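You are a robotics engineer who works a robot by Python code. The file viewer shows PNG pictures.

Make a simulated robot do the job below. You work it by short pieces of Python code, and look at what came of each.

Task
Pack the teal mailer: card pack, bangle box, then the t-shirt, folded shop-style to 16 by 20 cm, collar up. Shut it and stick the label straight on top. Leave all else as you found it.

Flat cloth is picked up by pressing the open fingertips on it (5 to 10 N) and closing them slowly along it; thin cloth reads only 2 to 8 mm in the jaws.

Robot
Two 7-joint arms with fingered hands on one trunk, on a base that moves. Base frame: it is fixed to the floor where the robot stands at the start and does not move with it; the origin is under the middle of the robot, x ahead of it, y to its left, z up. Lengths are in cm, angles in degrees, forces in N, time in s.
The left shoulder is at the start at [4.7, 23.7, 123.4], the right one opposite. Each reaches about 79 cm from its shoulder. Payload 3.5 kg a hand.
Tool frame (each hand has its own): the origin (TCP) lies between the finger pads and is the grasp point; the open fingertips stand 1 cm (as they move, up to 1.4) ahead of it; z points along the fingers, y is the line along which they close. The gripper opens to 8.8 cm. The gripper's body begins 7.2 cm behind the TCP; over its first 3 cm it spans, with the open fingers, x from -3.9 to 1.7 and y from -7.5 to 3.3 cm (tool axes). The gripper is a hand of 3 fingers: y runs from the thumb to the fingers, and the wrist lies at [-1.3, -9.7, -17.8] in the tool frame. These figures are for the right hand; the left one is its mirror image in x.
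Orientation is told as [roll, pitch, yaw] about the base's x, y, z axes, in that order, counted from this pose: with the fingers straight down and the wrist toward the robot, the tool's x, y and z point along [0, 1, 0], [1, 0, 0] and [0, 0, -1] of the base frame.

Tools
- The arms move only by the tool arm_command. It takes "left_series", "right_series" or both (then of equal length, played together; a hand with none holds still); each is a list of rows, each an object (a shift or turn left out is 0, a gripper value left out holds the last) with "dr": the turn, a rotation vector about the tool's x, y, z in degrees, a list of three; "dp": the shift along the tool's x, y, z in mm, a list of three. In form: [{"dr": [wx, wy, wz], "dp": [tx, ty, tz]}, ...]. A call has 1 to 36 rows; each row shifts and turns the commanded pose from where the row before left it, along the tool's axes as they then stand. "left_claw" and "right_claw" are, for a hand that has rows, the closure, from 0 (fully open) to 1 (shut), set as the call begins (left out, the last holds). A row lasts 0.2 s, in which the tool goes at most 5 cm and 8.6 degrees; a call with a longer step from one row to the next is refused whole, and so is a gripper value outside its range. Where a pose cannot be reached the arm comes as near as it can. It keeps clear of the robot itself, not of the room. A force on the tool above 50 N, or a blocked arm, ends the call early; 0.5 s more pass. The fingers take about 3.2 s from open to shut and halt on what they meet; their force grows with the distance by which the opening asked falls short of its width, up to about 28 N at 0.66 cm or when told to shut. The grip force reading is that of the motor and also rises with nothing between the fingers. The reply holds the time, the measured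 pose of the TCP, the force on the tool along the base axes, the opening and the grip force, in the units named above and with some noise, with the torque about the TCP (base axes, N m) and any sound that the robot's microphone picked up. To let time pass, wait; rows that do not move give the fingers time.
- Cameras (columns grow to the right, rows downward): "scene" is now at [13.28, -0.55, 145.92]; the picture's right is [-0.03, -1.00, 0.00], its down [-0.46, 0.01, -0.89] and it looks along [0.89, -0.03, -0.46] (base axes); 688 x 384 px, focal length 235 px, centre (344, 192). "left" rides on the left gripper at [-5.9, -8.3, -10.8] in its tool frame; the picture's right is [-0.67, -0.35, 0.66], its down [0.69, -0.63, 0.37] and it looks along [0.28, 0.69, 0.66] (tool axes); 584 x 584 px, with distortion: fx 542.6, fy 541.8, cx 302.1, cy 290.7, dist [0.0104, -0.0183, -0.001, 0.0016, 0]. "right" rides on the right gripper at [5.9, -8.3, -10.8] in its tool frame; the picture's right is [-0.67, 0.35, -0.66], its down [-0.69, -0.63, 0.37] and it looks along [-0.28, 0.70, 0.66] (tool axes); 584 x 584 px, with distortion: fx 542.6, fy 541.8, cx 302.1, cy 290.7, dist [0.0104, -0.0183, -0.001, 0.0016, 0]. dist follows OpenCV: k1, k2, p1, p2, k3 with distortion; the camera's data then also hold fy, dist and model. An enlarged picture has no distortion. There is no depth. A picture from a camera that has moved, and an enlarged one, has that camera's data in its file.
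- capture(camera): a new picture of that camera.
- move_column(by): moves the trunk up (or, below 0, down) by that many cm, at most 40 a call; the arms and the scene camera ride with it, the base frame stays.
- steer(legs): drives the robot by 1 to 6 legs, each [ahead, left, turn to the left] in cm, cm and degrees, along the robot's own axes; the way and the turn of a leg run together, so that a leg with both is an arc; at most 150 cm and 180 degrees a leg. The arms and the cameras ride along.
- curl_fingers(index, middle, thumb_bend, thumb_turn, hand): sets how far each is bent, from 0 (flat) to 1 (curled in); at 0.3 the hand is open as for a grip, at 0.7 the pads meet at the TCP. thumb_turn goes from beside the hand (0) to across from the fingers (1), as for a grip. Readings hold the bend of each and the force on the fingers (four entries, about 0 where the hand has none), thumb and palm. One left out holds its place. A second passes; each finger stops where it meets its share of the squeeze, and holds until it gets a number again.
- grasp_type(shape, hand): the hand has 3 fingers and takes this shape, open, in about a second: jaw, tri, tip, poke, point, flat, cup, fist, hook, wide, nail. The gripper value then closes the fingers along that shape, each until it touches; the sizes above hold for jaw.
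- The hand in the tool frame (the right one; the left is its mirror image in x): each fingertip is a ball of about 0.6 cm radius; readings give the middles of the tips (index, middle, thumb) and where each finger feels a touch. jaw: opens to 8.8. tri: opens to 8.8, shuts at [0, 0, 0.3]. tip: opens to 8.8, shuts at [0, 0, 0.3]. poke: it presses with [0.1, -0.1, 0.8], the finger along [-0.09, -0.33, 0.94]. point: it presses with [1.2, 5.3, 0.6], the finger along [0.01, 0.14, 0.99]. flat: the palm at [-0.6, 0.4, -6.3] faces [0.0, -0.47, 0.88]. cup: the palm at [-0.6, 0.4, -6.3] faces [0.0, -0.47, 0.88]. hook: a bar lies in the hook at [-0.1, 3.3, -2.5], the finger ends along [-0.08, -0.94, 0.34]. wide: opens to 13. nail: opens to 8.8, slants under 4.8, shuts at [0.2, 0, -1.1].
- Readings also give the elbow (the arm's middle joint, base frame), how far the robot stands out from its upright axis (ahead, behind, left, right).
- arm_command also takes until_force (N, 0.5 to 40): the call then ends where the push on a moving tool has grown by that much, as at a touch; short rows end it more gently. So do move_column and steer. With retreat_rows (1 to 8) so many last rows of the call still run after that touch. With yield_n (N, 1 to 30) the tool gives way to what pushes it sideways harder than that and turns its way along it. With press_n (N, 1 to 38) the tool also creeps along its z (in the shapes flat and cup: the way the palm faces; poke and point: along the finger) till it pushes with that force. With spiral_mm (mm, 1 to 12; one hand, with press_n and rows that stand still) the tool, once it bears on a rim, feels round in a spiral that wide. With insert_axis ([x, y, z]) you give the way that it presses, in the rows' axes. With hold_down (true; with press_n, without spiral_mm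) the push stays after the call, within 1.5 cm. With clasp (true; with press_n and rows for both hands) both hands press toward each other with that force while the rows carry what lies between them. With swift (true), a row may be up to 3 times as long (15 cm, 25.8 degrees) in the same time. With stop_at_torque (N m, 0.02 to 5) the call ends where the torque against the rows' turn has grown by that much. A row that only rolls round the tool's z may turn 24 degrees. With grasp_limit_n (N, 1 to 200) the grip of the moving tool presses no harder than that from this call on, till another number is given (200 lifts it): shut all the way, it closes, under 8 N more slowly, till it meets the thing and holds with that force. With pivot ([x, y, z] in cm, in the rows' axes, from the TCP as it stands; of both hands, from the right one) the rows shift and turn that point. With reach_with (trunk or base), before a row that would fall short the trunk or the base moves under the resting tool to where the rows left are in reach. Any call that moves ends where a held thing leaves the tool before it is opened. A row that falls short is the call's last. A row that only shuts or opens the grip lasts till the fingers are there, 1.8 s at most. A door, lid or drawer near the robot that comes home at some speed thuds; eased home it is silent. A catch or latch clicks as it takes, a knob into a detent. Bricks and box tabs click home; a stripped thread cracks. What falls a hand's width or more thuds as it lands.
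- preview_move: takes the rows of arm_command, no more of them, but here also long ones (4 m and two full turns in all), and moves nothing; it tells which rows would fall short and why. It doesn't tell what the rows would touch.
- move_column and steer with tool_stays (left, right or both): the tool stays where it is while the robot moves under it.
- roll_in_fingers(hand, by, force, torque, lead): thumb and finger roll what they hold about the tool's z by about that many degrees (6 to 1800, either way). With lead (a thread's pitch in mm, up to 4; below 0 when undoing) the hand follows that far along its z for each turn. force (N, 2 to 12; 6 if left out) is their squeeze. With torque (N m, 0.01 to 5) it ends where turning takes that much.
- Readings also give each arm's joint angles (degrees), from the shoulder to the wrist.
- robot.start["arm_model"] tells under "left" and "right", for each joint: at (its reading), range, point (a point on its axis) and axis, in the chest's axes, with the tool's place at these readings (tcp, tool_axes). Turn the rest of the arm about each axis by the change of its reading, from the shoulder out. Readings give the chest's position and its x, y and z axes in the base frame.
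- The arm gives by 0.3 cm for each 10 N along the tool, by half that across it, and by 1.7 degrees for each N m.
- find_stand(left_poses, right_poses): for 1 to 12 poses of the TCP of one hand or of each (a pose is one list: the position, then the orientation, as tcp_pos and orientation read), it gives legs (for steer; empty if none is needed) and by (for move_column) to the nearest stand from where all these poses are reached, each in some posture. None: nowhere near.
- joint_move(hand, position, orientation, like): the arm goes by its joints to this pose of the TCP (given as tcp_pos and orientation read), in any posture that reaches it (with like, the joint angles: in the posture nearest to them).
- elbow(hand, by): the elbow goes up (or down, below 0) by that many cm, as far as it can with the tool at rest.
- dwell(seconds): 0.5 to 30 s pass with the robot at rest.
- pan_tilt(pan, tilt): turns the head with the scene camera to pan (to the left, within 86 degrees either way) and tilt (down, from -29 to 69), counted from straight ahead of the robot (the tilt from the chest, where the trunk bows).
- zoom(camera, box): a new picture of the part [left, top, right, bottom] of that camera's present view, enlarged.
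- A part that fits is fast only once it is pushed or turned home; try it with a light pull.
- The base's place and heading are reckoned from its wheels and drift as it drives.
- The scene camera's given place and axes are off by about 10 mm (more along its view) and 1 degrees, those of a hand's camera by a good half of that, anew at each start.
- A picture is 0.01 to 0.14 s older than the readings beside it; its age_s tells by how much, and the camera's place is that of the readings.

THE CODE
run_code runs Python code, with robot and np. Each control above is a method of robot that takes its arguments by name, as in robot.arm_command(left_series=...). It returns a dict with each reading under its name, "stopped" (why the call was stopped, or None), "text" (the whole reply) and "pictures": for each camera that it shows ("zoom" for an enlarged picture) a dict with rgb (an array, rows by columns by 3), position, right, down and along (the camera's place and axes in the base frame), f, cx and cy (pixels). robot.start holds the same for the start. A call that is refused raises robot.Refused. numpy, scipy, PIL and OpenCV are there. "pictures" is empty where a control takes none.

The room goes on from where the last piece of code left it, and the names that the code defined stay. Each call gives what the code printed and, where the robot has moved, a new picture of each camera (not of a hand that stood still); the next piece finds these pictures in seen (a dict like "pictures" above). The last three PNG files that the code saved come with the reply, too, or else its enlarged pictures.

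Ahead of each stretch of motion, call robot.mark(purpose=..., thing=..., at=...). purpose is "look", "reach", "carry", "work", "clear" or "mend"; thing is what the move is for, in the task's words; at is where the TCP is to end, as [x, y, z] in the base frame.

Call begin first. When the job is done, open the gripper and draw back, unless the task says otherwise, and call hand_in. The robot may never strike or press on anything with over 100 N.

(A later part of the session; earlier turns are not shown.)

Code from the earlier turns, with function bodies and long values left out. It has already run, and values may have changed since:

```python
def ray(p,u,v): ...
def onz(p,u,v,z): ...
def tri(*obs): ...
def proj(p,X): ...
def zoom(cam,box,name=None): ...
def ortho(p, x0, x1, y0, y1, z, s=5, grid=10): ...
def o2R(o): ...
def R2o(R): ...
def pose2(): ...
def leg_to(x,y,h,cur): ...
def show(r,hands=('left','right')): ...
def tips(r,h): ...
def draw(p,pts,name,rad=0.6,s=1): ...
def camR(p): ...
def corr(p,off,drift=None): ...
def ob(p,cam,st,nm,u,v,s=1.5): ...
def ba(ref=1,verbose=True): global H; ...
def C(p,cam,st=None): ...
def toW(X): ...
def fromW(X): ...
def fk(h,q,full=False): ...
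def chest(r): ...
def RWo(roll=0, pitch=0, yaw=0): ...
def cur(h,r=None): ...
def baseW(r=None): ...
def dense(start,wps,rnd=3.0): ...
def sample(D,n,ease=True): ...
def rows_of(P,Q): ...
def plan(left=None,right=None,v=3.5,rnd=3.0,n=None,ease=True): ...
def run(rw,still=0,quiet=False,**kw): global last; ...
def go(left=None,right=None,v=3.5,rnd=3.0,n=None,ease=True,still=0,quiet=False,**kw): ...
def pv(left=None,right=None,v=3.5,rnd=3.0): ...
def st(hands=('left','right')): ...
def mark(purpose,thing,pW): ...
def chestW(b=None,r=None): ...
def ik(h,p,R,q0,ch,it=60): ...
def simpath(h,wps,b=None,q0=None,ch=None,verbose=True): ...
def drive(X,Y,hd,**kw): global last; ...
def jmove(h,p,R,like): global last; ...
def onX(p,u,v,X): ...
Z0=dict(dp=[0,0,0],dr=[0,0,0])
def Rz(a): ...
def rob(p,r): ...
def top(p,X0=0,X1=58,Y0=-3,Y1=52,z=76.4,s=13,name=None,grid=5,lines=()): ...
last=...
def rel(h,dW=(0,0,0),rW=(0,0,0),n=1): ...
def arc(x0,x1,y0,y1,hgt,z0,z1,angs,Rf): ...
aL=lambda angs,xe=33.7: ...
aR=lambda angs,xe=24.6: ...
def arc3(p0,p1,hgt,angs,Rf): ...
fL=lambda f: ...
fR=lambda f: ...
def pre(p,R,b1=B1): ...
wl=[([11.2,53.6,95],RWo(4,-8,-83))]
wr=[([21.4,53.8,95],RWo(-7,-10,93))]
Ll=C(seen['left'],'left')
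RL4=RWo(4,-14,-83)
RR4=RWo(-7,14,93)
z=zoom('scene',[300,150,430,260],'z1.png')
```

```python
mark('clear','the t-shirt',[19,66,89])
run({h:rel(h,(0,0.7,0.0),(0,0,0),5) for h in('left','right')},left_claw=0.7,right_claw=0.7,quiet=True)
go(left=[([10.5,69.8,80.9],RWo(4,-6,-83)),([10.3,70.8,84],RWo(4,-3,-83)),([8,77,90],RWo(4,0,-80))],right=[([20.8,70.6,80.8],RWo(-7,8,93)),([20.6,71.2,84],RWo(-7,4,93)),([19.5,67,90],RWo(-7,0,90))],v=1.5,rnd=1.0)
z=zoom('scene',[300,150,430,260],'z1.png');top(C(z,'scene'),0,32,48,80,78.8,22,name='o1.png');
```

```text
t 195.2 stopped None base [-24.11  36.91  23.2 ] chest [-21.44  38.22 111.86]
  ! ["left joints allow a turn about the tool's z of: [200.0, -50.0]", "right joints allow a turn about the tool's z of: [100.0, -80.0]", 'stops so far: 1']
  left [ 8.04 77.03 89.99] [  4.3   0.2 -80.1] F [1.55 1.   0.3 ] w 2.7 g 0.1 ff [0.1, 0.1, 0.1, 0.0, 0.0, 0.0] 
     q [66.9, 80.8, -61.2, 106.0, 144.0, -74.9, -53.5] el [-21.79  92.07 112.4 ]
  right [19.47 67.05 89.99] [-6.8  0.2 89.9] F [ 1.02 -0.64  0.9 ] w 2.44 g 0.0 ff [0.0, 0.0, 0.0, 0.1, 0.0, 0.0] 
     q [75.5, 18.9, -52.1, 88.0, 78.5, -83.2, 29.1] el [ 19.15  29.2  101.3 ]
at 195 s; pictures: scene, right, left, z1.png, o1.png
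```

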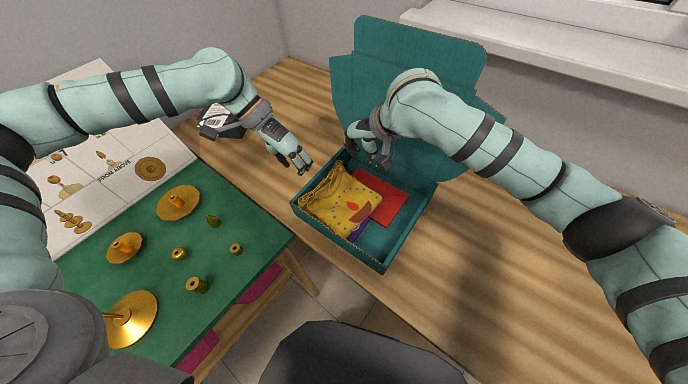

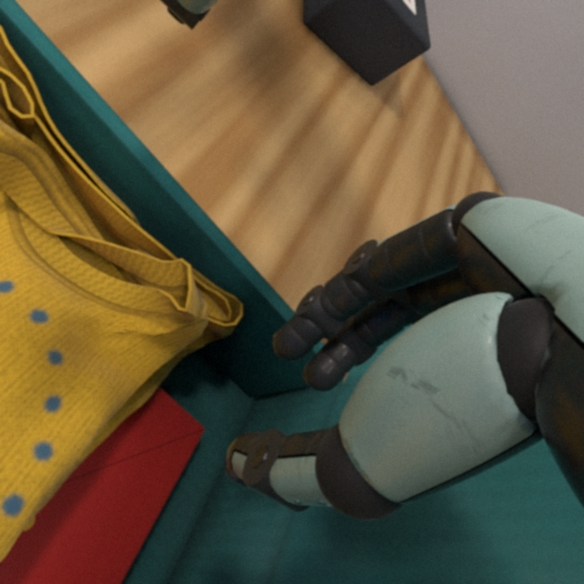

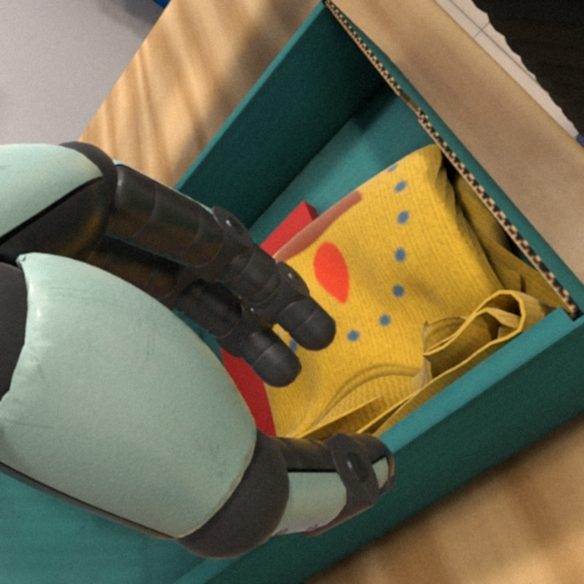

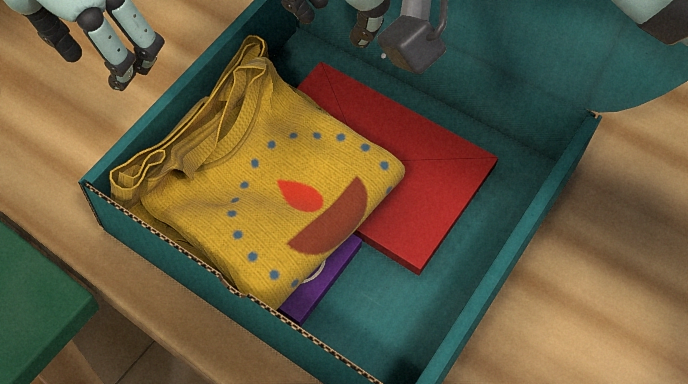

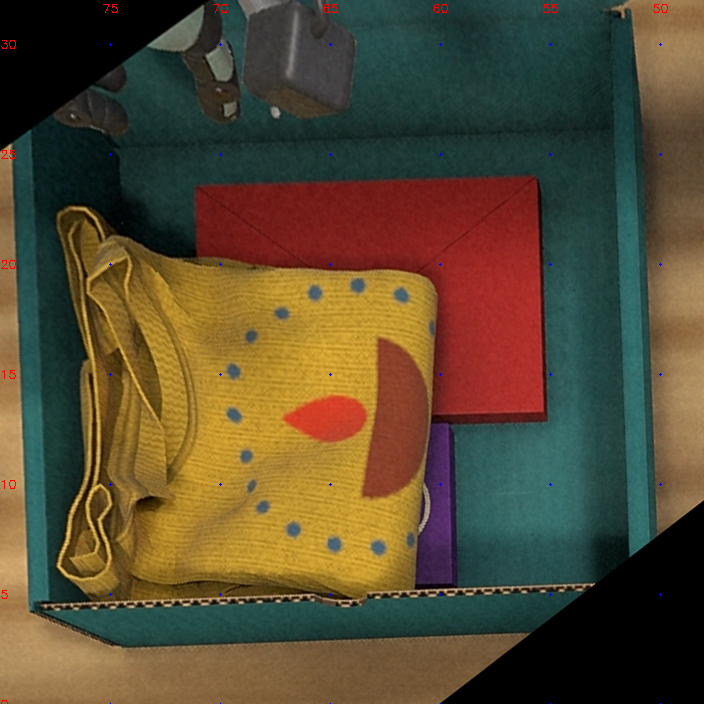

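```python
mark('mend','the t-shirt',[18.3,60.1,79.3])
RR5=RWo(0,0,87)
go(right=[([15.2,66.7,83],RR5),([15.2,66.7,79.7],RR5)],v=1.5,rnd=1.5,right_claw=0.38,quiet=True)
run({'right':[Z0]*8},press_n=3.5)
print(toW(tips(last,'right')))
p,R=cur('right')
go(right=[([16.75,63.4,p[2]],Rz(3)@R)],v=0.7,ease=False)
z=zoom('scene',[300,150,430,260],'z1.png');top(C(z,'scene'),0,32,48,80,78.4,22,name='o1.png');
```

```text
t 199.4 stopped None base [-24.11  36.91  23.2 ] chest [-21.5   38.17 111.86]
  ! ['left_mean force: [1.23, -1.34, 0.36]', 'right_mean force: [-0.61, -0.85, 2.11]', "right joints allow a turn about the tool's z of: [80.0, -80.0]", 'stops so far: 1']
  right [15.24 66.7  79.55] [-0.3 -0.1 87.1] F [ 0.88 -1.73  2.9 ] w 5.55 g 0.1 ff [0.0, 0.0, 0.1, 0.1, 0.1, 0.0] 
     q [63.8, 15.1, -57.2, 86.2, 67.2, -72.7, 29.4] el [15.98 28.11 95.  ]
[[14.97 70.01 79.28]
 [16.48 69.96 79.24]
 [15.09 63.36 79.23]]
t 201.0 stopped None base [-24.11  36.91  23.2 ] chest [-21.49  38.18 111.86]
  ! ["right joints allow a turn about the tool's z of: [90.0, -90.0]", 'stops so far: 1']
  right [16.76 63.37 79.53] [-0.1 -0.2 89.9] F [0.12 0.89 2.4 ] w 3.55 g 1.2 ff [0.0, 0.1, 0.1, 0.1, 0.1, 0.1] 
     q [61.7, 21.3, -56.2, 91.0, 71.7, -72.2, 24.0] el [17.04 24.74 95.  ]
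at 201 s; pictures: scene, right, z1.png, o1.png
```

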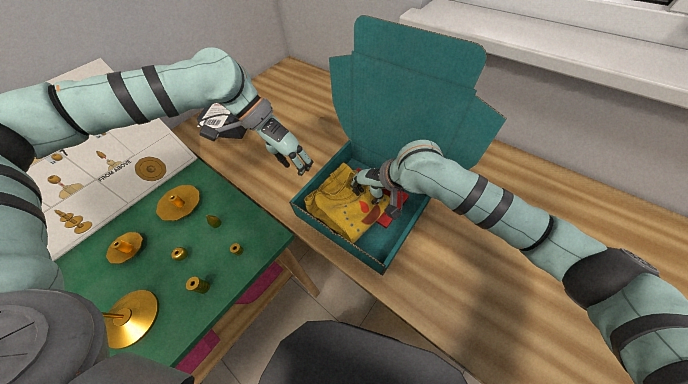

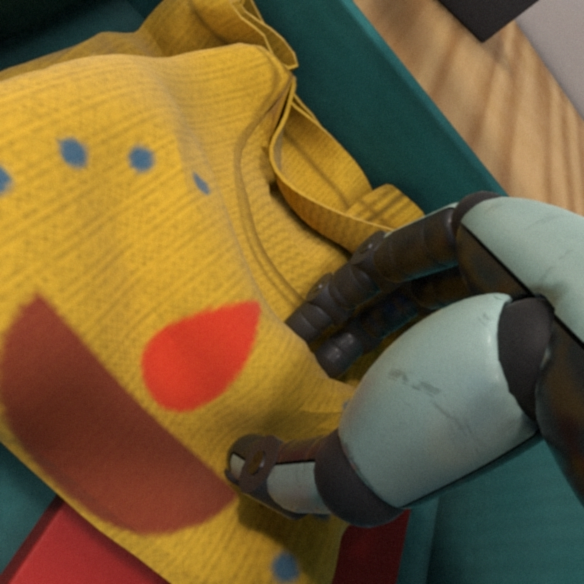

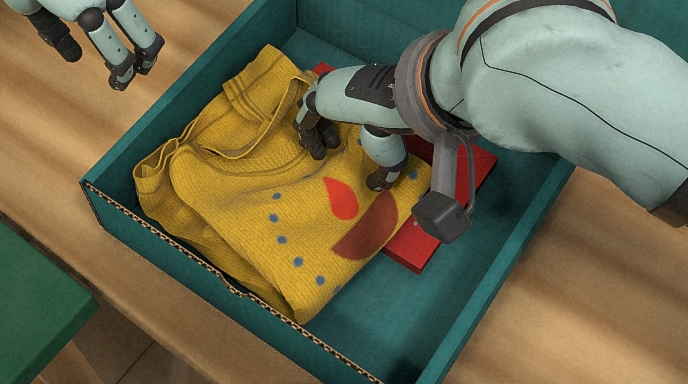

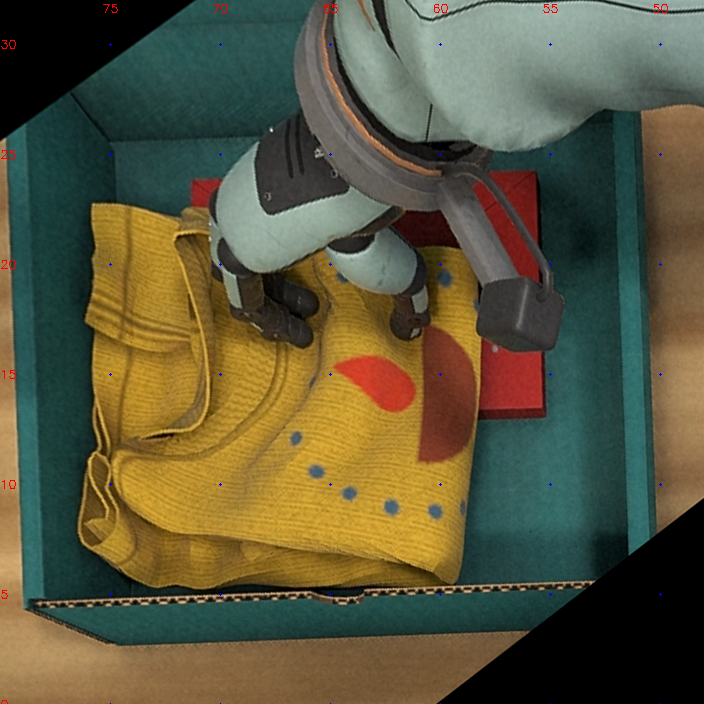

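```python
print(last['right_fingertips'],last['right_bend'],last['right_width'])
print(toW(tips(last,'right')))
draw(C(seen['right'],'right'),tips(last,'right'),'z1.png')
z=zoom('scene',[300,160,400,250],'z2.png')
cl=robot.capture(camera='left')['pictures']['left'];z3=zoom('left',[260,130,584,454],'z3.png')
```

```text
[[0.49, 2.63, 0.34], [-0.96, 2.31, 0.31], [0.08, -2.03, 0.21]] [0.52, 0.54, 0.56, 1.0] 3.55
[[16.27 66.   79.2 ]
 [17.72 65.68 79.23]
 [16.68 61.34 79.31]]
at 201 s; pictures: z1.png, z2.png, z3.png
```

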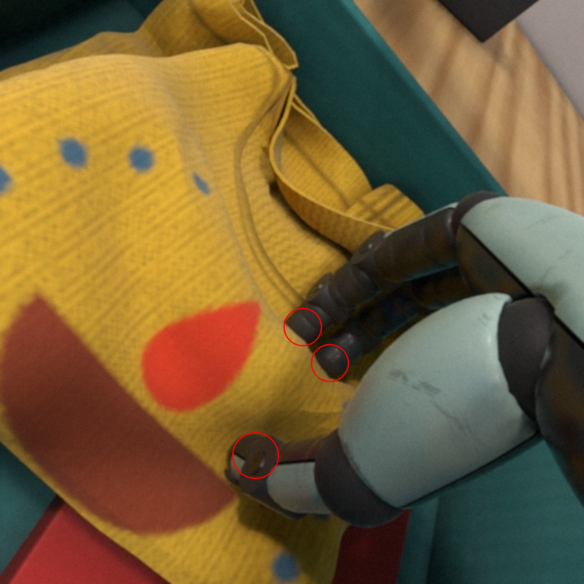

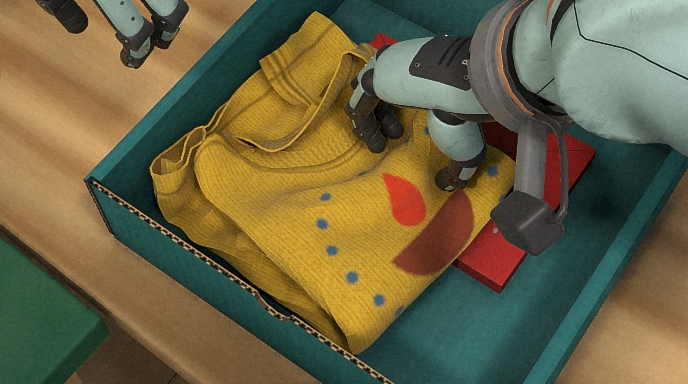

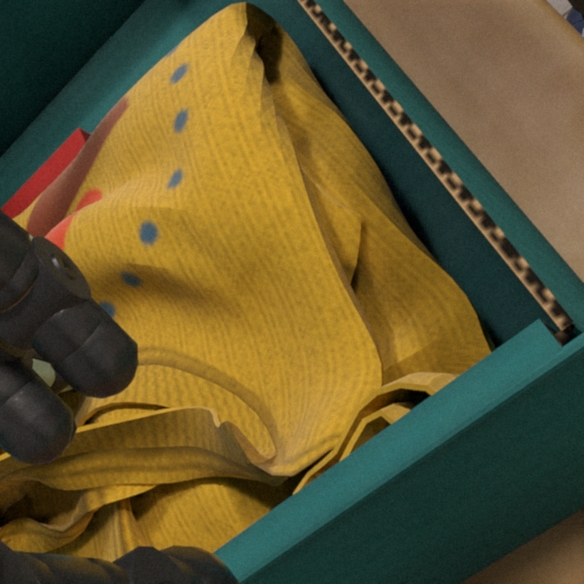

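```python
mark('mend','the t-shirt',[15.0,67.0,79.55])
go(right=[([15.0,67.0,79.55],RWo(0,0,87))],v=0.7,ease=False,right_claw=0.38)
print(toW(tips(last,'right')))
go(right=[([15.0,67.0,83],RWo(0,0,87)),([17.5,61,85],RWo(0,0,88))],v=1.5,rnd=1.0)
z=zoom('scene',[300,150,430,260],'z1.png');top(C(z,'scene'),0,32,48,80,78.6,22,name='o1.png');
```

```text
t 202.8 stopped None base [-24.11  36.91  23.2 ] chest [-21.49  38.19 111.86]
  ! ["right joints allow a turn about the tool's z of: [80.0, -80.0]", 'stops so far: 1']
  right [15.07 66.97 79.54] [-0.   0.4 87.1] F [ 1.82 -2.97  3.2 ] w 3.63 g 0.8 ff [0.1, 0.0, 0.1, 0.0, 0.1, 0.0] 
     q [64.4, 14.6, -57.5, 85.3, 68.0, -73.0, 29.6] el [16.03 28.51 95.2 ]
[[14.65 69.55 79.16]
 [16.2  69.1  79.18]
 [15.01 64.59 79.27]]
t 205.0 stopped None base [-24.11  36.91  23.2 ] chest [-21.45  38.17 111.86]
  ! ["right joints allow a turn about the tool's z of: [90.0, -130.0]", 'stops so far: 1']
  right [17.44 60.95 84.89] [-0.3 -0.4 88.2] F [ 0.78 -1.72 -1.  ] w 5.59 g 0.1 ff [0.0, 0.0, 0.0, 0.0, 0.0, 0.0] 
     q [64.3, 27.3, -53.1, 100.4, 77.3, -79.3, 31.8] el [18.98 22.67 97.3 ]
at 205 s; pictures: scene, right, z1.png, o1.png
```

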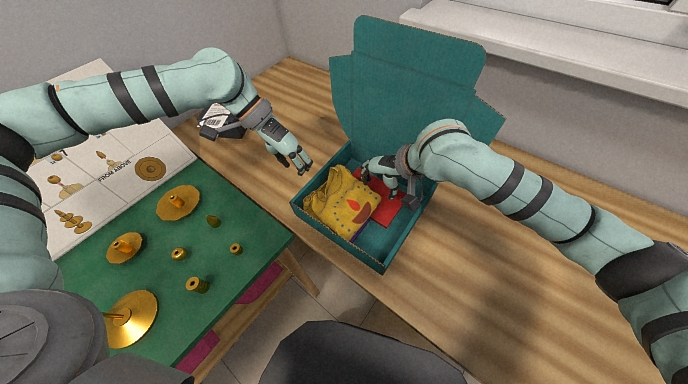

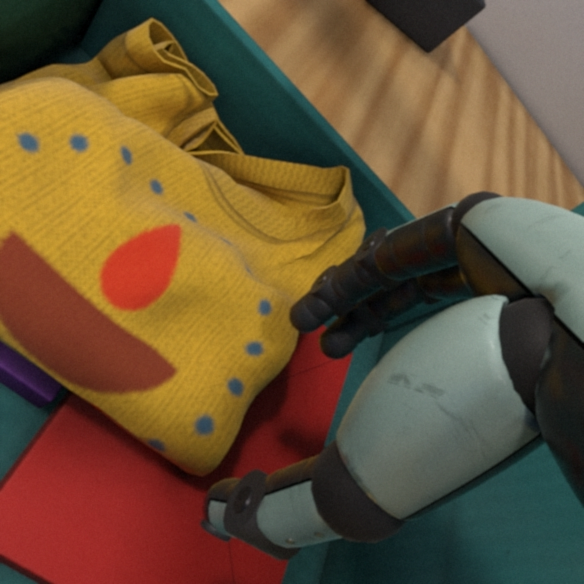

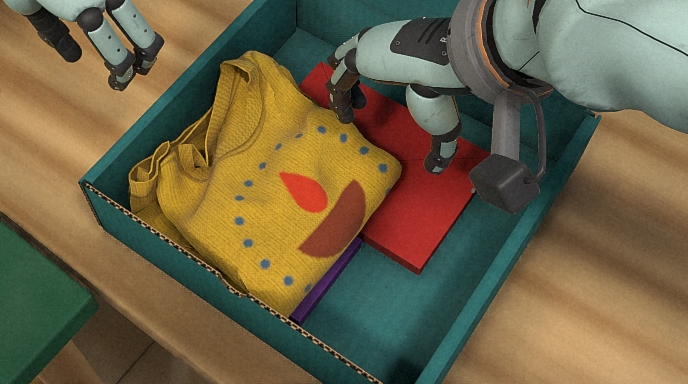

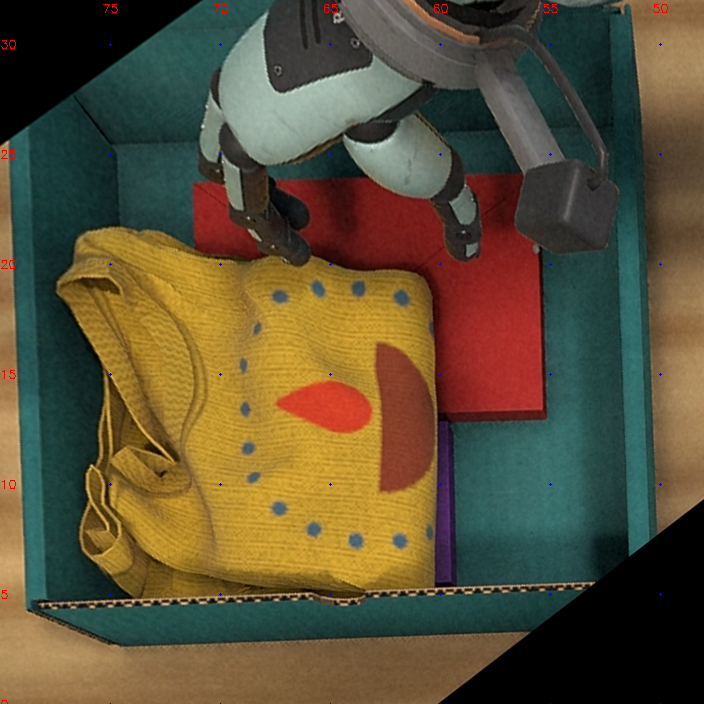

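```python
RL6=RWo(3,3,-88);RR6=RWo(-5,-3,91)
wl=[([7.8,63,85.5],RL6),([7.8,61.35,80],RL6)];wr=[([17.2,61.35,83],RR6),([17.2,61.35,80],RR6)]
pv(left=wl,right=wr)
mark('mend','the t-shirt',[20.6,56.3,80.5])
go(left=wl,right=wr,v=2.2,rnd=1.5,left_claw=0.6,right_claw=0.6,quiet=True)
run({'left':[Z0]*7,'right':[Z0]*7},press_n=7)
print(toW(tips(last,'left')),toW(tips(last,'right')))
```

```text
preview 8 every row is in reach
left fingertips at the last pose, as now bent (base frame): [[103.6, -30.7, 79.6], [103.8, -32.2, 79.7], [107.5, -30.6, 79.9]]
right fingertips at the last pose, as now bent (base frame): [[110.0, -39.3, 79.7], [110.3, -40.7, 79.9], [103.5, -40.7, 79.5]]
t 209.6 stopped None base [-24.11  36.91  23.2 ] chest [-21.54  38.05 111.91]
  ! ['left_mean force: [0.48, -0.4, 2.98]', 'right_mean force: [-1.64, -0.94, 1.73]', "left joints allow a turn about the tool's z of: [80.0, -160.0]", "right joints allow a turn about the tool's z of: [80.0, -130.0]", 'stops so far: 1']
  left [ 7.71 61.34 79.18] [  2.9   3.2 -88.1] F [0.2  0.78 6.9 ] w 3.33 g 0.2 ff [0.1, 0.0, 0.1, 0.0, 0.1, 0.1] 
     q [65.6, 57.9, -72.6, 113.5, 111.4, -61.7, -35.7] el [-13.29  88.52 104.4 ]
  right [17.24 61.37 79.26] [-4.5 -3.1 91. ] F [ 0.44 -1.27  3.1 ] w 3.4 g 0.0 ff [0.0, 0.0, 0.1, 0.0, 0.0, 0.0] 
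     q [57.6, 25.0, -55.8, 97.2, 65.8, -69.6, 22.3] el [16.88 22.04 93.9 ]
[[ 7.38 59.01 78.71]
 [ 8.89 59.03 78.75]
 [ 7.65 63.81 79.03]] [[16.79 63.83 78.92]
 [18.08 63.86 79.11]
 [17.22 58.96 78.8 ]]
at 210 s; pictures: scene, right, left
```

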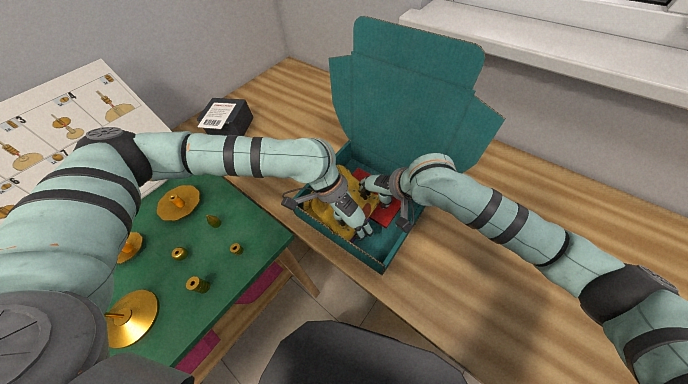

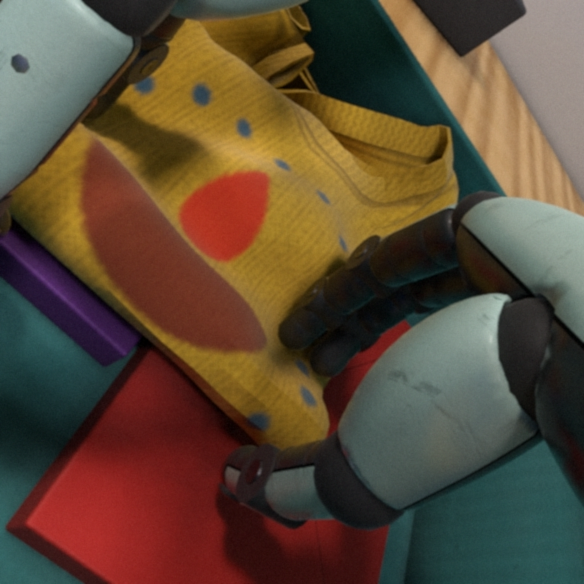

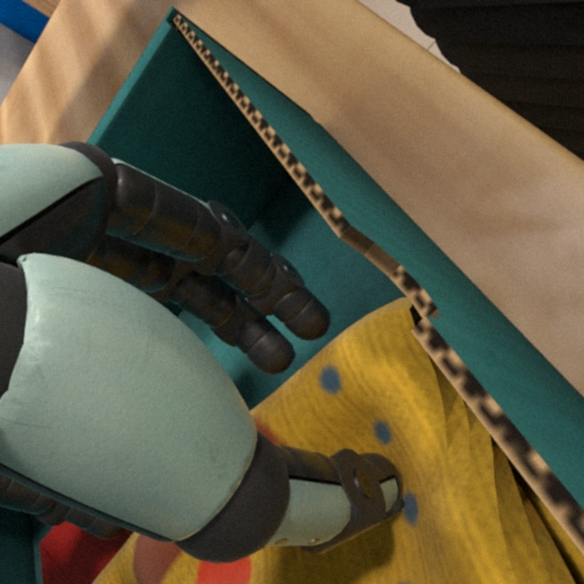

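```python
run({'left':rel('left',(0,0,-0.2),(4,0,0),2)+[Z0]*2,'right':rel('right',(0,0,-0.25),(4,0,0),2)+[Z0]*2},press_n=7,quiet=True)
print(toW(tips(last,'left')),toW(tips(last,'right')))
run({'left':[dict(dp=[0,-16/7,0],dr=[0,0,0])]*7+[Z0]*3,'right':[dict(dp=[0,16/7,0],dr=[0,0,0])]*7+[Z0]*3},press_n=7,left_claw=1.0,right_claw=1.0)
RL6=RWo(3,7,-87);RR6=RWo(-5,-10,92)
go(left=[([8.2,62.6,82],RL6),([10,61,87],RL6),([11.2,60,87.5],RL6)],right=[([17.6,62.8,82],RR6),([19.5,61.3,87],RR6),([20.7,60.4,87.5],RR6)],v=1.2,rnd=1.0)
z=zoom('scene',[280,130,430,260],'z1.png')
```

```text
[[ 7.44 59.01 78.32]
 [ 8.95 59.02 78.36]
 [ 7.74 63.79 78.87]] [[16.66 63.8  78.85]
 [18.16 63.79 79.03]
 [17.16 58.99 78.31]]
t 213.7 stopped None base [-24.11  36.91  23.2 ] chest [-21.58  38.02 111.91]
  ! ['left_mean force: [-0.27, 0.39, 6.46]', 'right_mean force: [-1.77, -0.86, 6.5]', "left joints allow a turn about the tool's z of: [80.0, -170.0]", "right joints allow a turn about the tool's z of: [80.0, -130.0]", 'stops so far: 1']
  left [ 7.76 62.88 79.18] [  3.2   7.  -88. ] F [-0.26  0.34  7.2 ] w 0.0 g 28.0 ff [0.1, 0.0, 0.0, 0.1, 0.0, 0.1] 
     q [67.2, 58.9, -73.8, 113.8, 109.6, -63.7, -33.5] el [-13.26  88.71 105.3 ]
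  right [17.15 62.96 79.12] [-4.7 -6.8 90.7] F [ 1.33 -2.09  6.8 ] w 0.3 g 28.1 ff [0.0, 0.0, 0.1, 0.1, 0.0, 0.0] 
     q [56.5, 23.1, -55.2, 95.4, 62.3, -64.9, 20.1] el [16.14 22.54 93.2 ]
t 216.5 stopped None base [-24.11  36.91  23.2 ] chest [-21.41  38.11 111.9 ]
  ! ["left joints allow a turn about the tool's z of: [80.0, -120.0]", "right joints allow a turn about the tool's z of: [80.0, -160.0]", 'stops so far: 1']
  left [11.22 60.08 87.22] [  3.    6.9 -87.2] F [ 0.38  0.56 -1.  ] w 0.0 g 28.0 ff [0.0, 0.0, 0.0, 0.0, 0.1, 0.0] 
     q [79.1, 56.3, -71.5, 113.3, 119.1, -69.9, -24.2] el [ -9.39  87.49 109.5 ]
  right [20.8  60.43 87.25] [ -4.9 -10.   92.1] F [ 0.3  -0.75  0.  ] w 0.04 g 28.4 ff [0.0, 0.0, 0.1, 0.1, 0.0, 0.0] 
     q [61.8, 32.7, -49.5, 102.6, 75.2, -67.7, 18.6] el [19.37 19.49 97.4 ]
at 217 s; pictures: scene, right, left, z1.png
```

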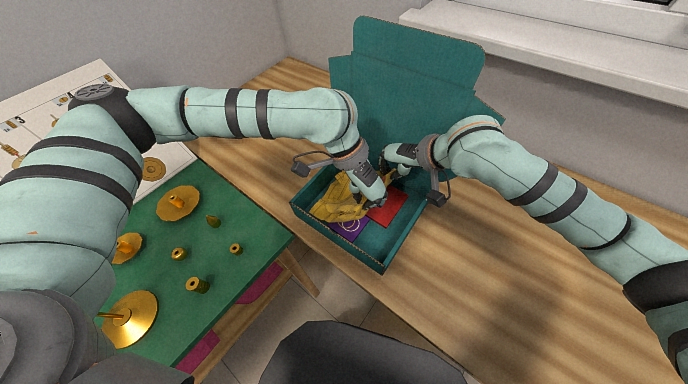

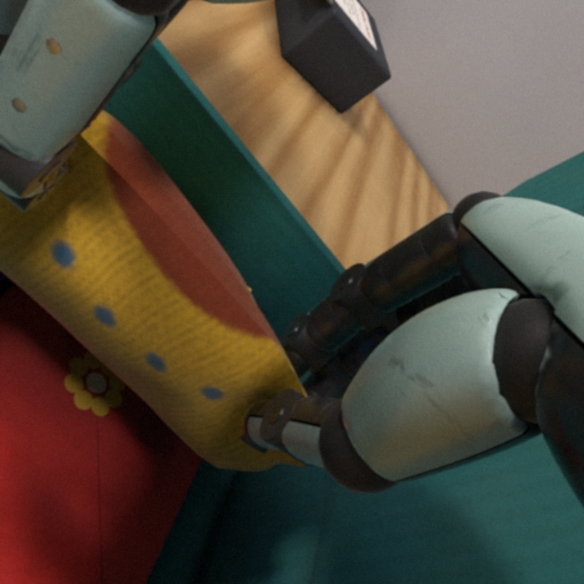

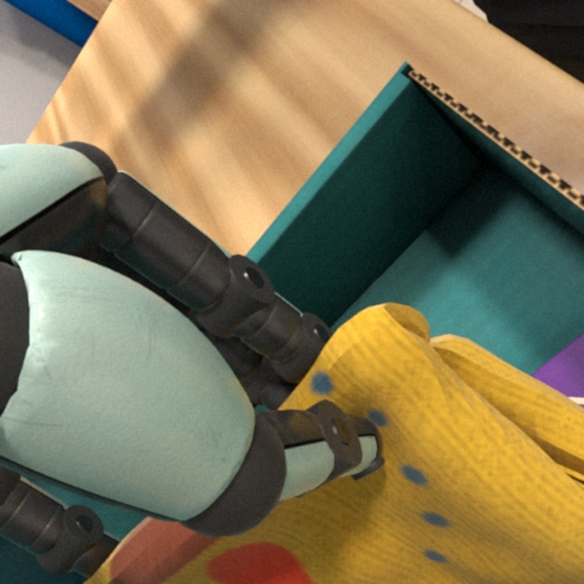

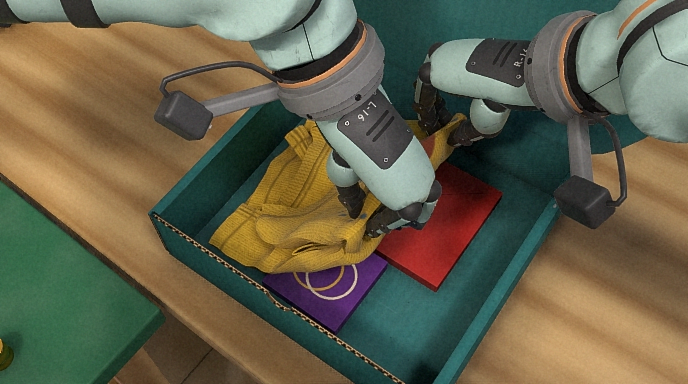

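```python
z=zoom('scene',[295,160,385,235],'z1.png');top(C(z,'scene'),0,32,48,80,78.0,22,name='o1.png');
```

```text
at 221 s; pictures: z1.png, o1.png
```

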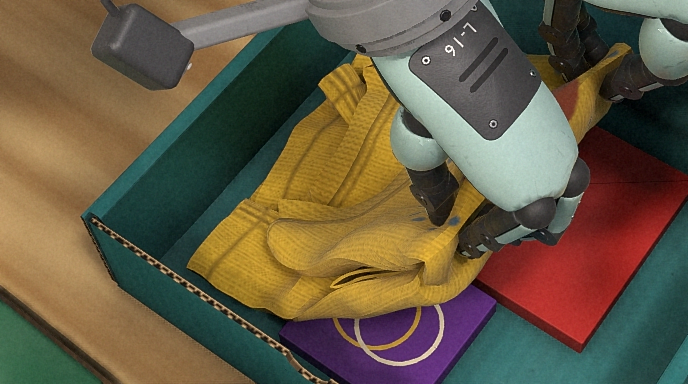

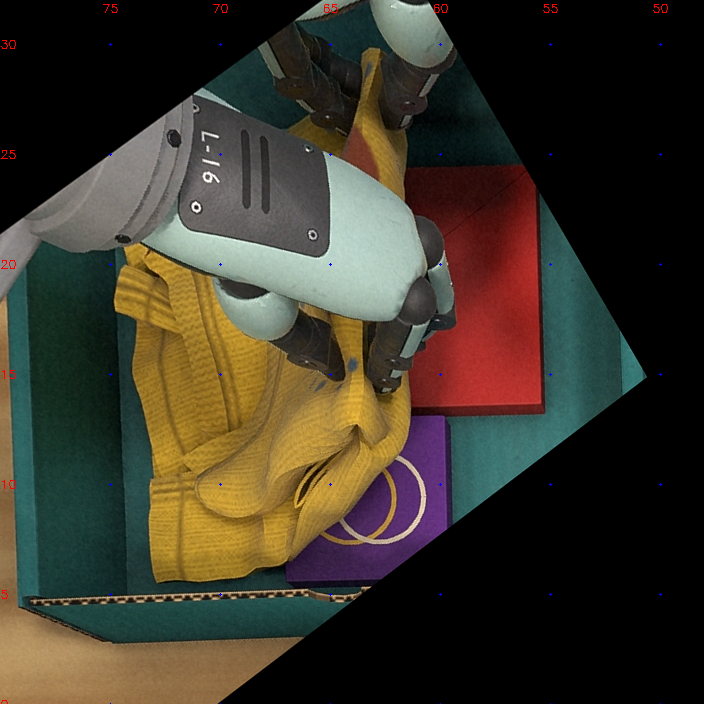

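```python
RL7=RWo(3,0,-87);RR7=RWo(-6,-6,92)
wl=[([11.3,63,91],RL7),([11.2,67.3,93],RL7)];wr=[([20.9,63.4,91],RR7),([20.9,67.7,93],RR7)]
pv(left=wl,right=wr)
go(left=wl,right=wr,v=1.5,rnd=1.5)
z=zoom('scene',[285,130,405,250],'z1.png')
```

```text
preview 3 every row is in reach
left fingertips at the last pose, as now bent (base frame): [[111.7, -33.0, 92.7], [111.9, -34.4, 92.6], [113.3, -33.2, 92.7]]
right fingertips at the last pose, as now bent (base frame): [[114.0, -42.5, 92.7], [114.1, -43.9, 92.8], [112.6, -43.1, 92.7]]
t 226.0 stopped None base [-24.11  36.91  23.2 ] chest [-21.42  38.17 111.9 ]
  ! ["left joints allow a turn about the tool's z of: [50.0, -140.0]", "right joints allow a turn about the tool's z of: [80.0, -80.0]", 'stops so far: 1']
  left [11.21 67.36 92.96] [  2.7   0.1 -86.8] F [ 0.86  0.39 -1.3 ] w 0.0 g 28.2 ff [0.0, 0.0, 0.1, 0.0, 0.0, 0.0] 
     q [76.7, 67.9, -62.7, 108.3, 140.3, -77.8, -38.9] el [-14.68  90.21 111.8 ]
  right [20.85 67.76 92.99] [-6.2 -6.4 92. ] F [ 0.26 -1.04 -1.5 ] w 0.0 g 28.0 ff [0.0, 0.0, 0.1, 0.1, 0.0, 0.0] 
     q [77.3, 22.4, -51.3, 88.1, 80.8, -74.8, 23.1] el [ 20.11  28.07 102.8 ]
at 227 s; pictures: scene, right, left, z1.png
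```

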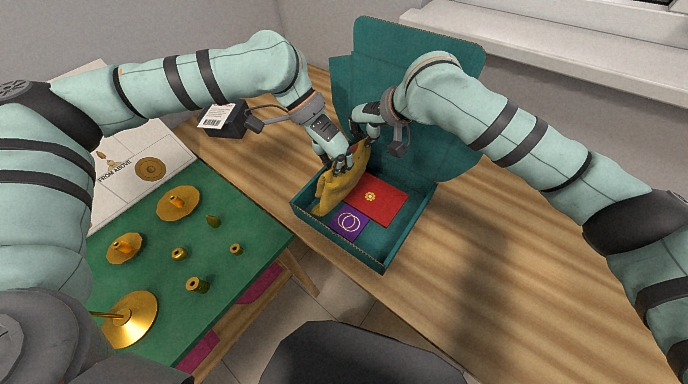

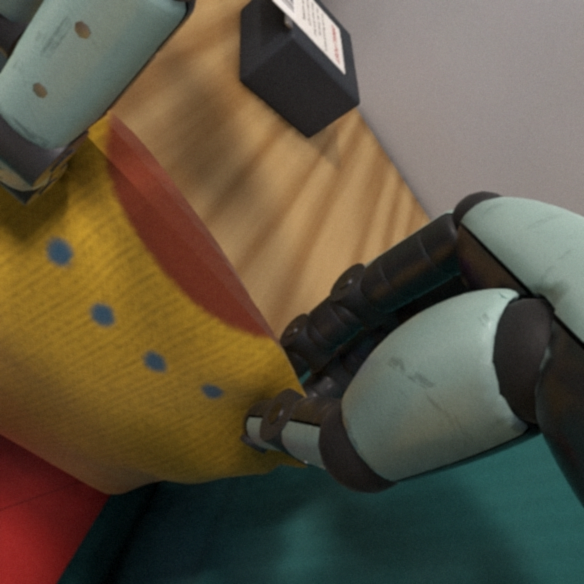

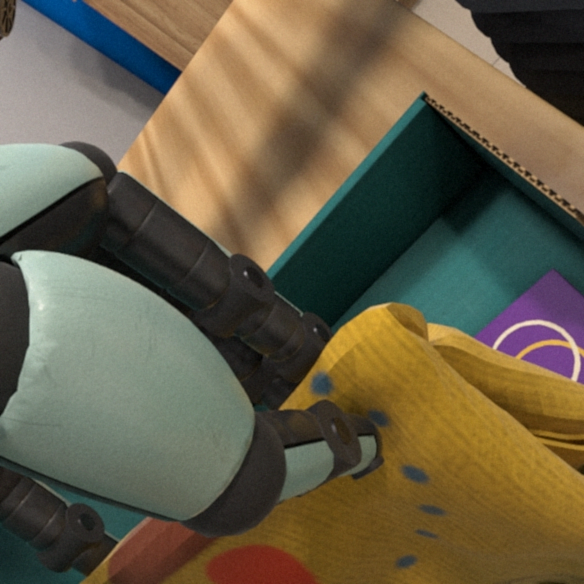

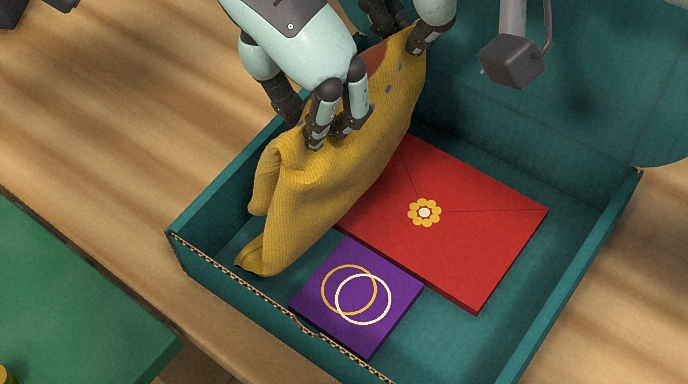

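```python
print(toW(onz(C(z,'scene'),235,262,76.8)),toW(onz(C(z,'scene'),252,212,80)))
pts=[(12.0,65.5,92.3),(12.0,62,90),(11.7,58.8,86.5),(11.4,56.8,82.8),(11.4,56.3,80.6)]
wl=[([x,y,zz],RWo(3,3*i,-87)) for i,(x,y,zz) in enumerate(pts)]
wr=[([x+9.6,y+0.4,zz],RWo(-6,-6-2*i,92)) for i,(x,y,zz) in enumerate(pts)]
go(left=wl,right=wr,v=1.3,rnd=1.0)
z=zoom('scene',[290,140,420,260],'z1.png');top(C(z,'scene'),0,32,48,80,78.6,22,name='o1.png');
```

```text
[ 6.19 73.22 76.8 ] [ 9.31 73.57 80.  ]
t 231.0 stopped None base [-24.11  36.91  23.2 ] chest [-21.38  38.06 111.82]
  ! ["left joints allow a turn about the tool's z of: [80.0, -110.0]", "right joints allow a turn about the tool's z of: [80.0, -160.0]", 'stops so far: 1']
  left [11.45 56.28 80.6 ] [  3.1  11.9 -86.9] F [0.66 0.42 0.2 ] w 0.0 g 27.9 ff [0.0, 0.0, 0.1, 0.0, 0.1, 0.0] 
     q [77.6, 45.7, -78.6, 110.0, 104.0, -67.0, -15.8] el [ -5.98  84.31 106.  ]
  right [21.1  56.63 80.63] [ -6.1 -13.8  91.8] F [ 0.73 -0.6   0.  ] w 0.04 g 28.5 ff [0.0, 0.0, 0.0, 0.1, 0.1, 0.0] 
     q [49.0, 36.0, -48.8, 104.7, 67.2, -55.9, 7.9] el [16.29 14.55 93.1 ]
at 231 s; pictures: scene, right, left, z1.png, o1.png
```

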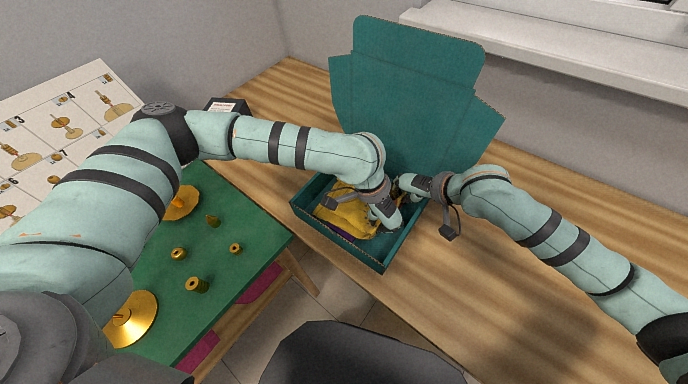

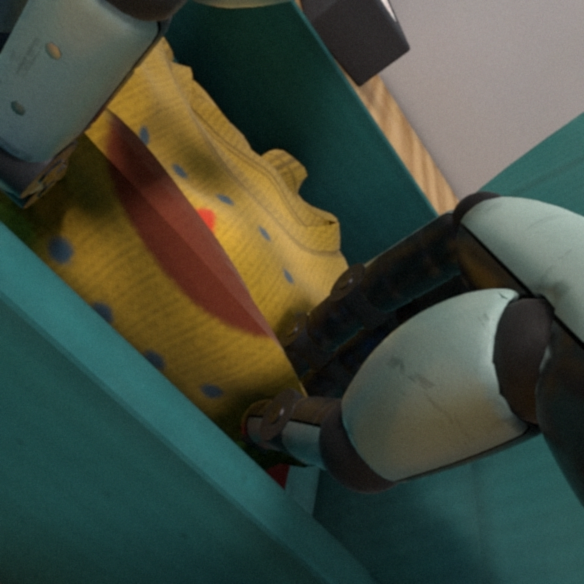

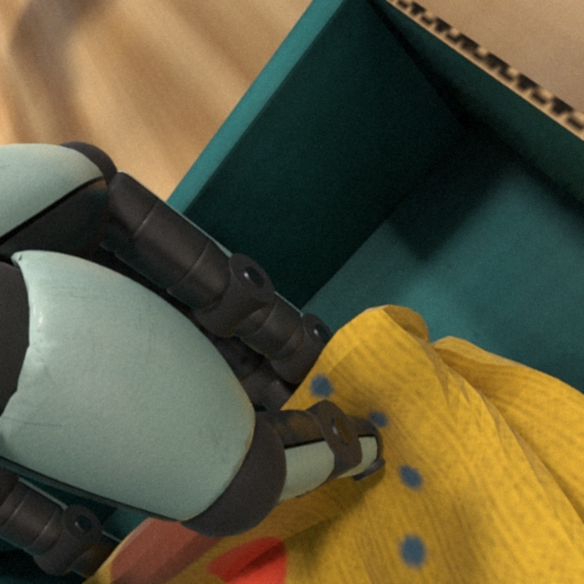

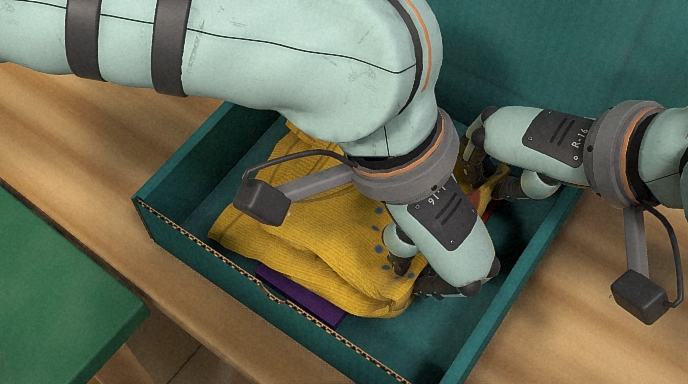

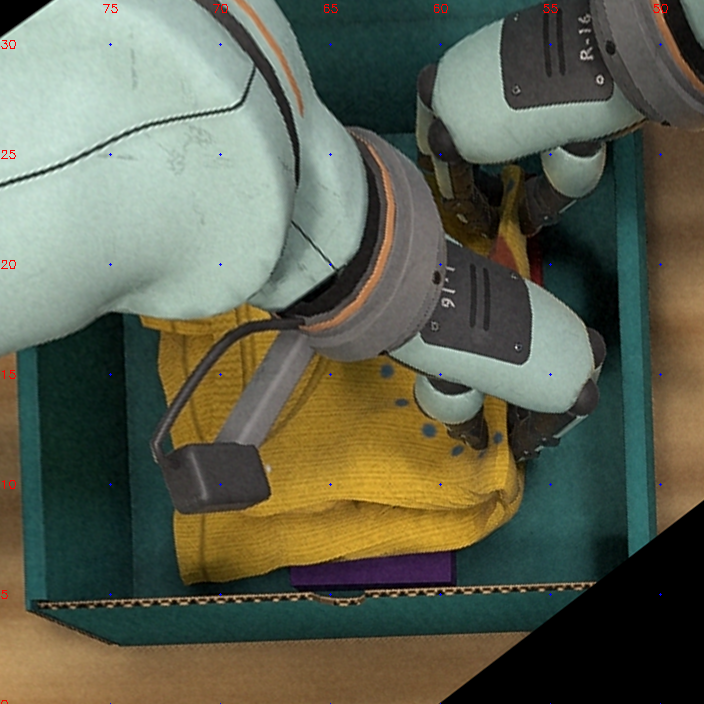

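```python
mark('clear','the t-shirt',[21,56.6,86])
RL8=RWo(3,0,-87);RR8=RWo(-6,0,92)
go(left=[([11.4,56.2,81.0],RL8)],right=[([21.0,56.6,81.0],RR8)],n=5,ease=False,still=4,left_claw=0.5,right_claw=0.5)
go(left=[([11.4,56.2,84.5],RL8)],right=[([21.0,56.6,84.5],RR8)],v=0.9)
z=zoom('scene',[290,140,420,260],'z1.png')
```

```text
t 232.9 stopped None base [-24.11  36.91  23.2 ] chest [-21.38  38.09 111.82]
  ! ['left_mean force: [0.55, 0.33, 0.48]', 'right_mean force: [-0.97, -0.86, -0.25]', "left joints allow a turn about the tool's z of: [80.0, -130.0]", "right joints allow a turn about the tool's z of: [80.0, -160.0]", 'stops so far: 1']
  left [11.35 56.19 81.01] [  3.2   0.1 -87. ] F [-0.08  0.92  0.4 ] w 4.48 g 0.0 ff [0.0, 0.0, 0.1, 0.0, 0.0, 0.0] 
     q [70.2, 49.4, -72.3, 109.2, 111.1, -60.9, -29.9] el [ -8.99  85.92 103.9 ]
  right [20.99 56.54 81.05] [-6.   0.  92.2] F [ 0.77 -1.01 -0.1 ] w 4.44 g 0.0 ff [0.0, 0.1, 0.0, 0.0, 0.0, 0.0] 
     q [59.1, 34.3, -54.2, 101.8, 74.4, -72.2, 18.5] el [18.89 18.14 96.3 ]
t 234.6 stopped None base [-24.11  36.91  23.2 ] chest [-21.38  38.09 111.82]
  ! ["left joints allow a turn about the tool's z of: [80.0, -120.0]", "right joints allow a turn about the tool's z of: [80.0, -160.0]", 'stops so far: 1']
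  left [11.39 56.19 84.55] [  2.8  -0.1 -87. ] F [ 0.59  0.63 -0.8 ] w 4.48 g 0.1 ff [0.0, 0.0, 0.0, 0.0, 0.1, 0.1] 
     q [73.8, 51.4, -70.8, 111.6, 115.6, -63.1, -27.2] el [ -8.73  86.39 106.  ]
  right [21.02 56.64 84.52] [-6.   0.  92.2] F [ 0.86 -1.12  0.6 ] w 4.44 g 0.1 ff [0.1, 0.0, 0.1, 0.0, 0.0, 0.0] 
     q [62.8, 35.9, -53.2, 104.3, 78.6, -75.7, 22.1] el [19.92 18.31 98.3 ]
at 235 s; pictures: scene, right, left, z1.png
```

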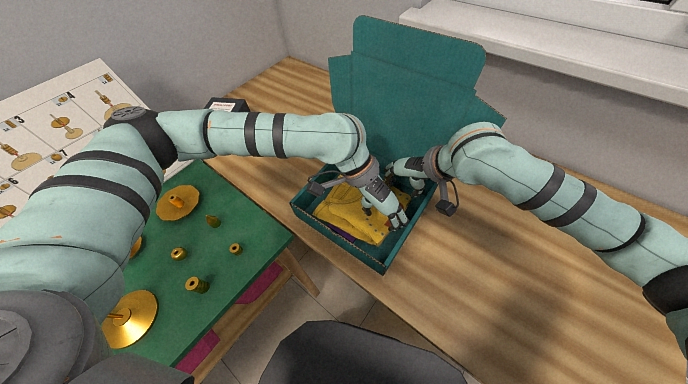

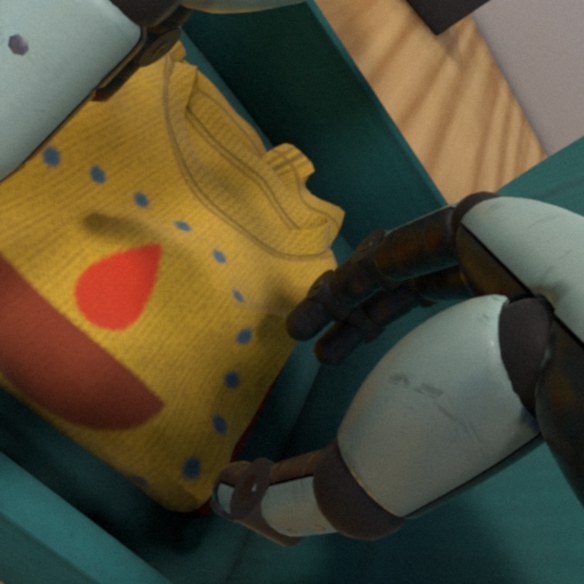

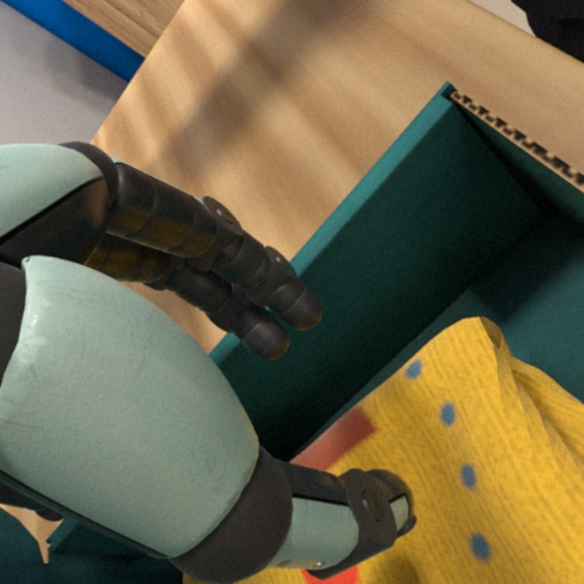

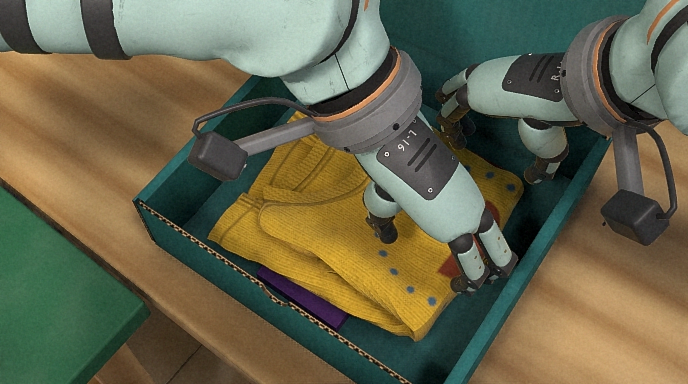

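```python
wl=[([11,60,89],RL8),([10,75,93],RWo(0,-25,-70)),([16,88,96],RWo(0,-50,-45))]
wr=[([20.5,55,89],RR8),([20,47,97],RWo(0,-15,65)),([21,44,106],RWo(15,-20,35))]
simpath('left',wl);simpath('right',wr);pv(left=wl,right=wr)
mark('reach','the mailer',[21,44,106])
go(left=wl,right=wr,v=3.0,left_claw=1.0,right_claw=0.45)
z=zoom('scene',[295,160,415,255],'z1.png');top(C(z,'scene'),0,32,48,80,78.6,22,name='o1.png');
```

```text
left [11. 60. 89.] err 0.01 q [ 76.  59. -67. 113. 126. -68. -30.] sh [-25.  62. 112.] el [-11.  89. 109.] wr [ 11.  70. 107.]
left [10. 75. 93.] err 0.01 q [ 52.  77. -46.  98. 164. -74. -60.] sh [-26.  62. 112.] el [-23.  92. 108.] wr [  6.  91. 105.]
left [16. 88. 96.] err 0.01 q [ 37.  57.  -8.  70. 164. -83. -57.] sh [-26.  62. 111.] el [-22.  89.  98.] wr [  3. 103. 100.]
right [20.5 55.  89. ] err 0.00 q [ 66.  40. -51. 110.  85. -80.  27.] sh [ -7.  19. 112.] el [ 21.  17. 101.] wr [ 20.  45. 107.]
right [20. 47. 97.] err 0.00 q [ 55.  58. -37. 137.  73. -81.  63.] sh [ -7.  19. 112.] el [ 19.   7. 103.] wr [ 15.  34. 112.]
right [ 21.  44. 106.] err 0.19 q [  51.   29.   -6.  143.   92. -140.  100.] sh [ -7.  18. 112.] el [17. 17. 94.] wr [ 12.  31. 119.]
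preview 13 every row is in reach
left fingertips at the last pose, as now bent (base frame): [[131.4, -36.9, 98.0], [132.5, -37.8, 98.1], [134.1, -34.2, 93.7]]
right fingertips at the last pose, as now bent (base frame): [[92.4, -47.8, 106.8], [91.5, -48.9, 106.5], [88.4, -44.2, 104.8]]
t 238.6 stopped None base [-24.11  36.91  23.2 ] chest [-21.45  38.11 111.84]
  ! ["left joints allow a turn about the tool's z of: [30.0, -70.0]", "right joints allow a turn about the tool's z of: [0.0, -140.0]", 'stops so far: 1']
  left [16.01 87.98 95.95] [ -0.3 -50.  -44.9] F [ 2.35 -0.52  0.7 ] w 0.0 g 3.4 ff [0.1, 0.1, 0.0, 0.0, 0.0, 0.1] 
     q [36.5, 54.6, -4.5, 70.4, 161.0, -85.2, -54.1] el [-22.    88.26  97.2 ]
  right [ 20.96  44.1  105.99] [ 14.8 -19.7  35. ] F [ 1.37 -1.09 -0.2 ] w 4.77 g 0.0 ff [0.1, 0.0, 0.0, 0.0, 0.1, 0.0] 
     q [60.4, 60.1, -23.8, 144.1, 83.0, -103.7, 104.0] el [ 19.97   6.6  105.5 ]
at 239 s; pictures: scene, right, left, z1.png, o1.png
```

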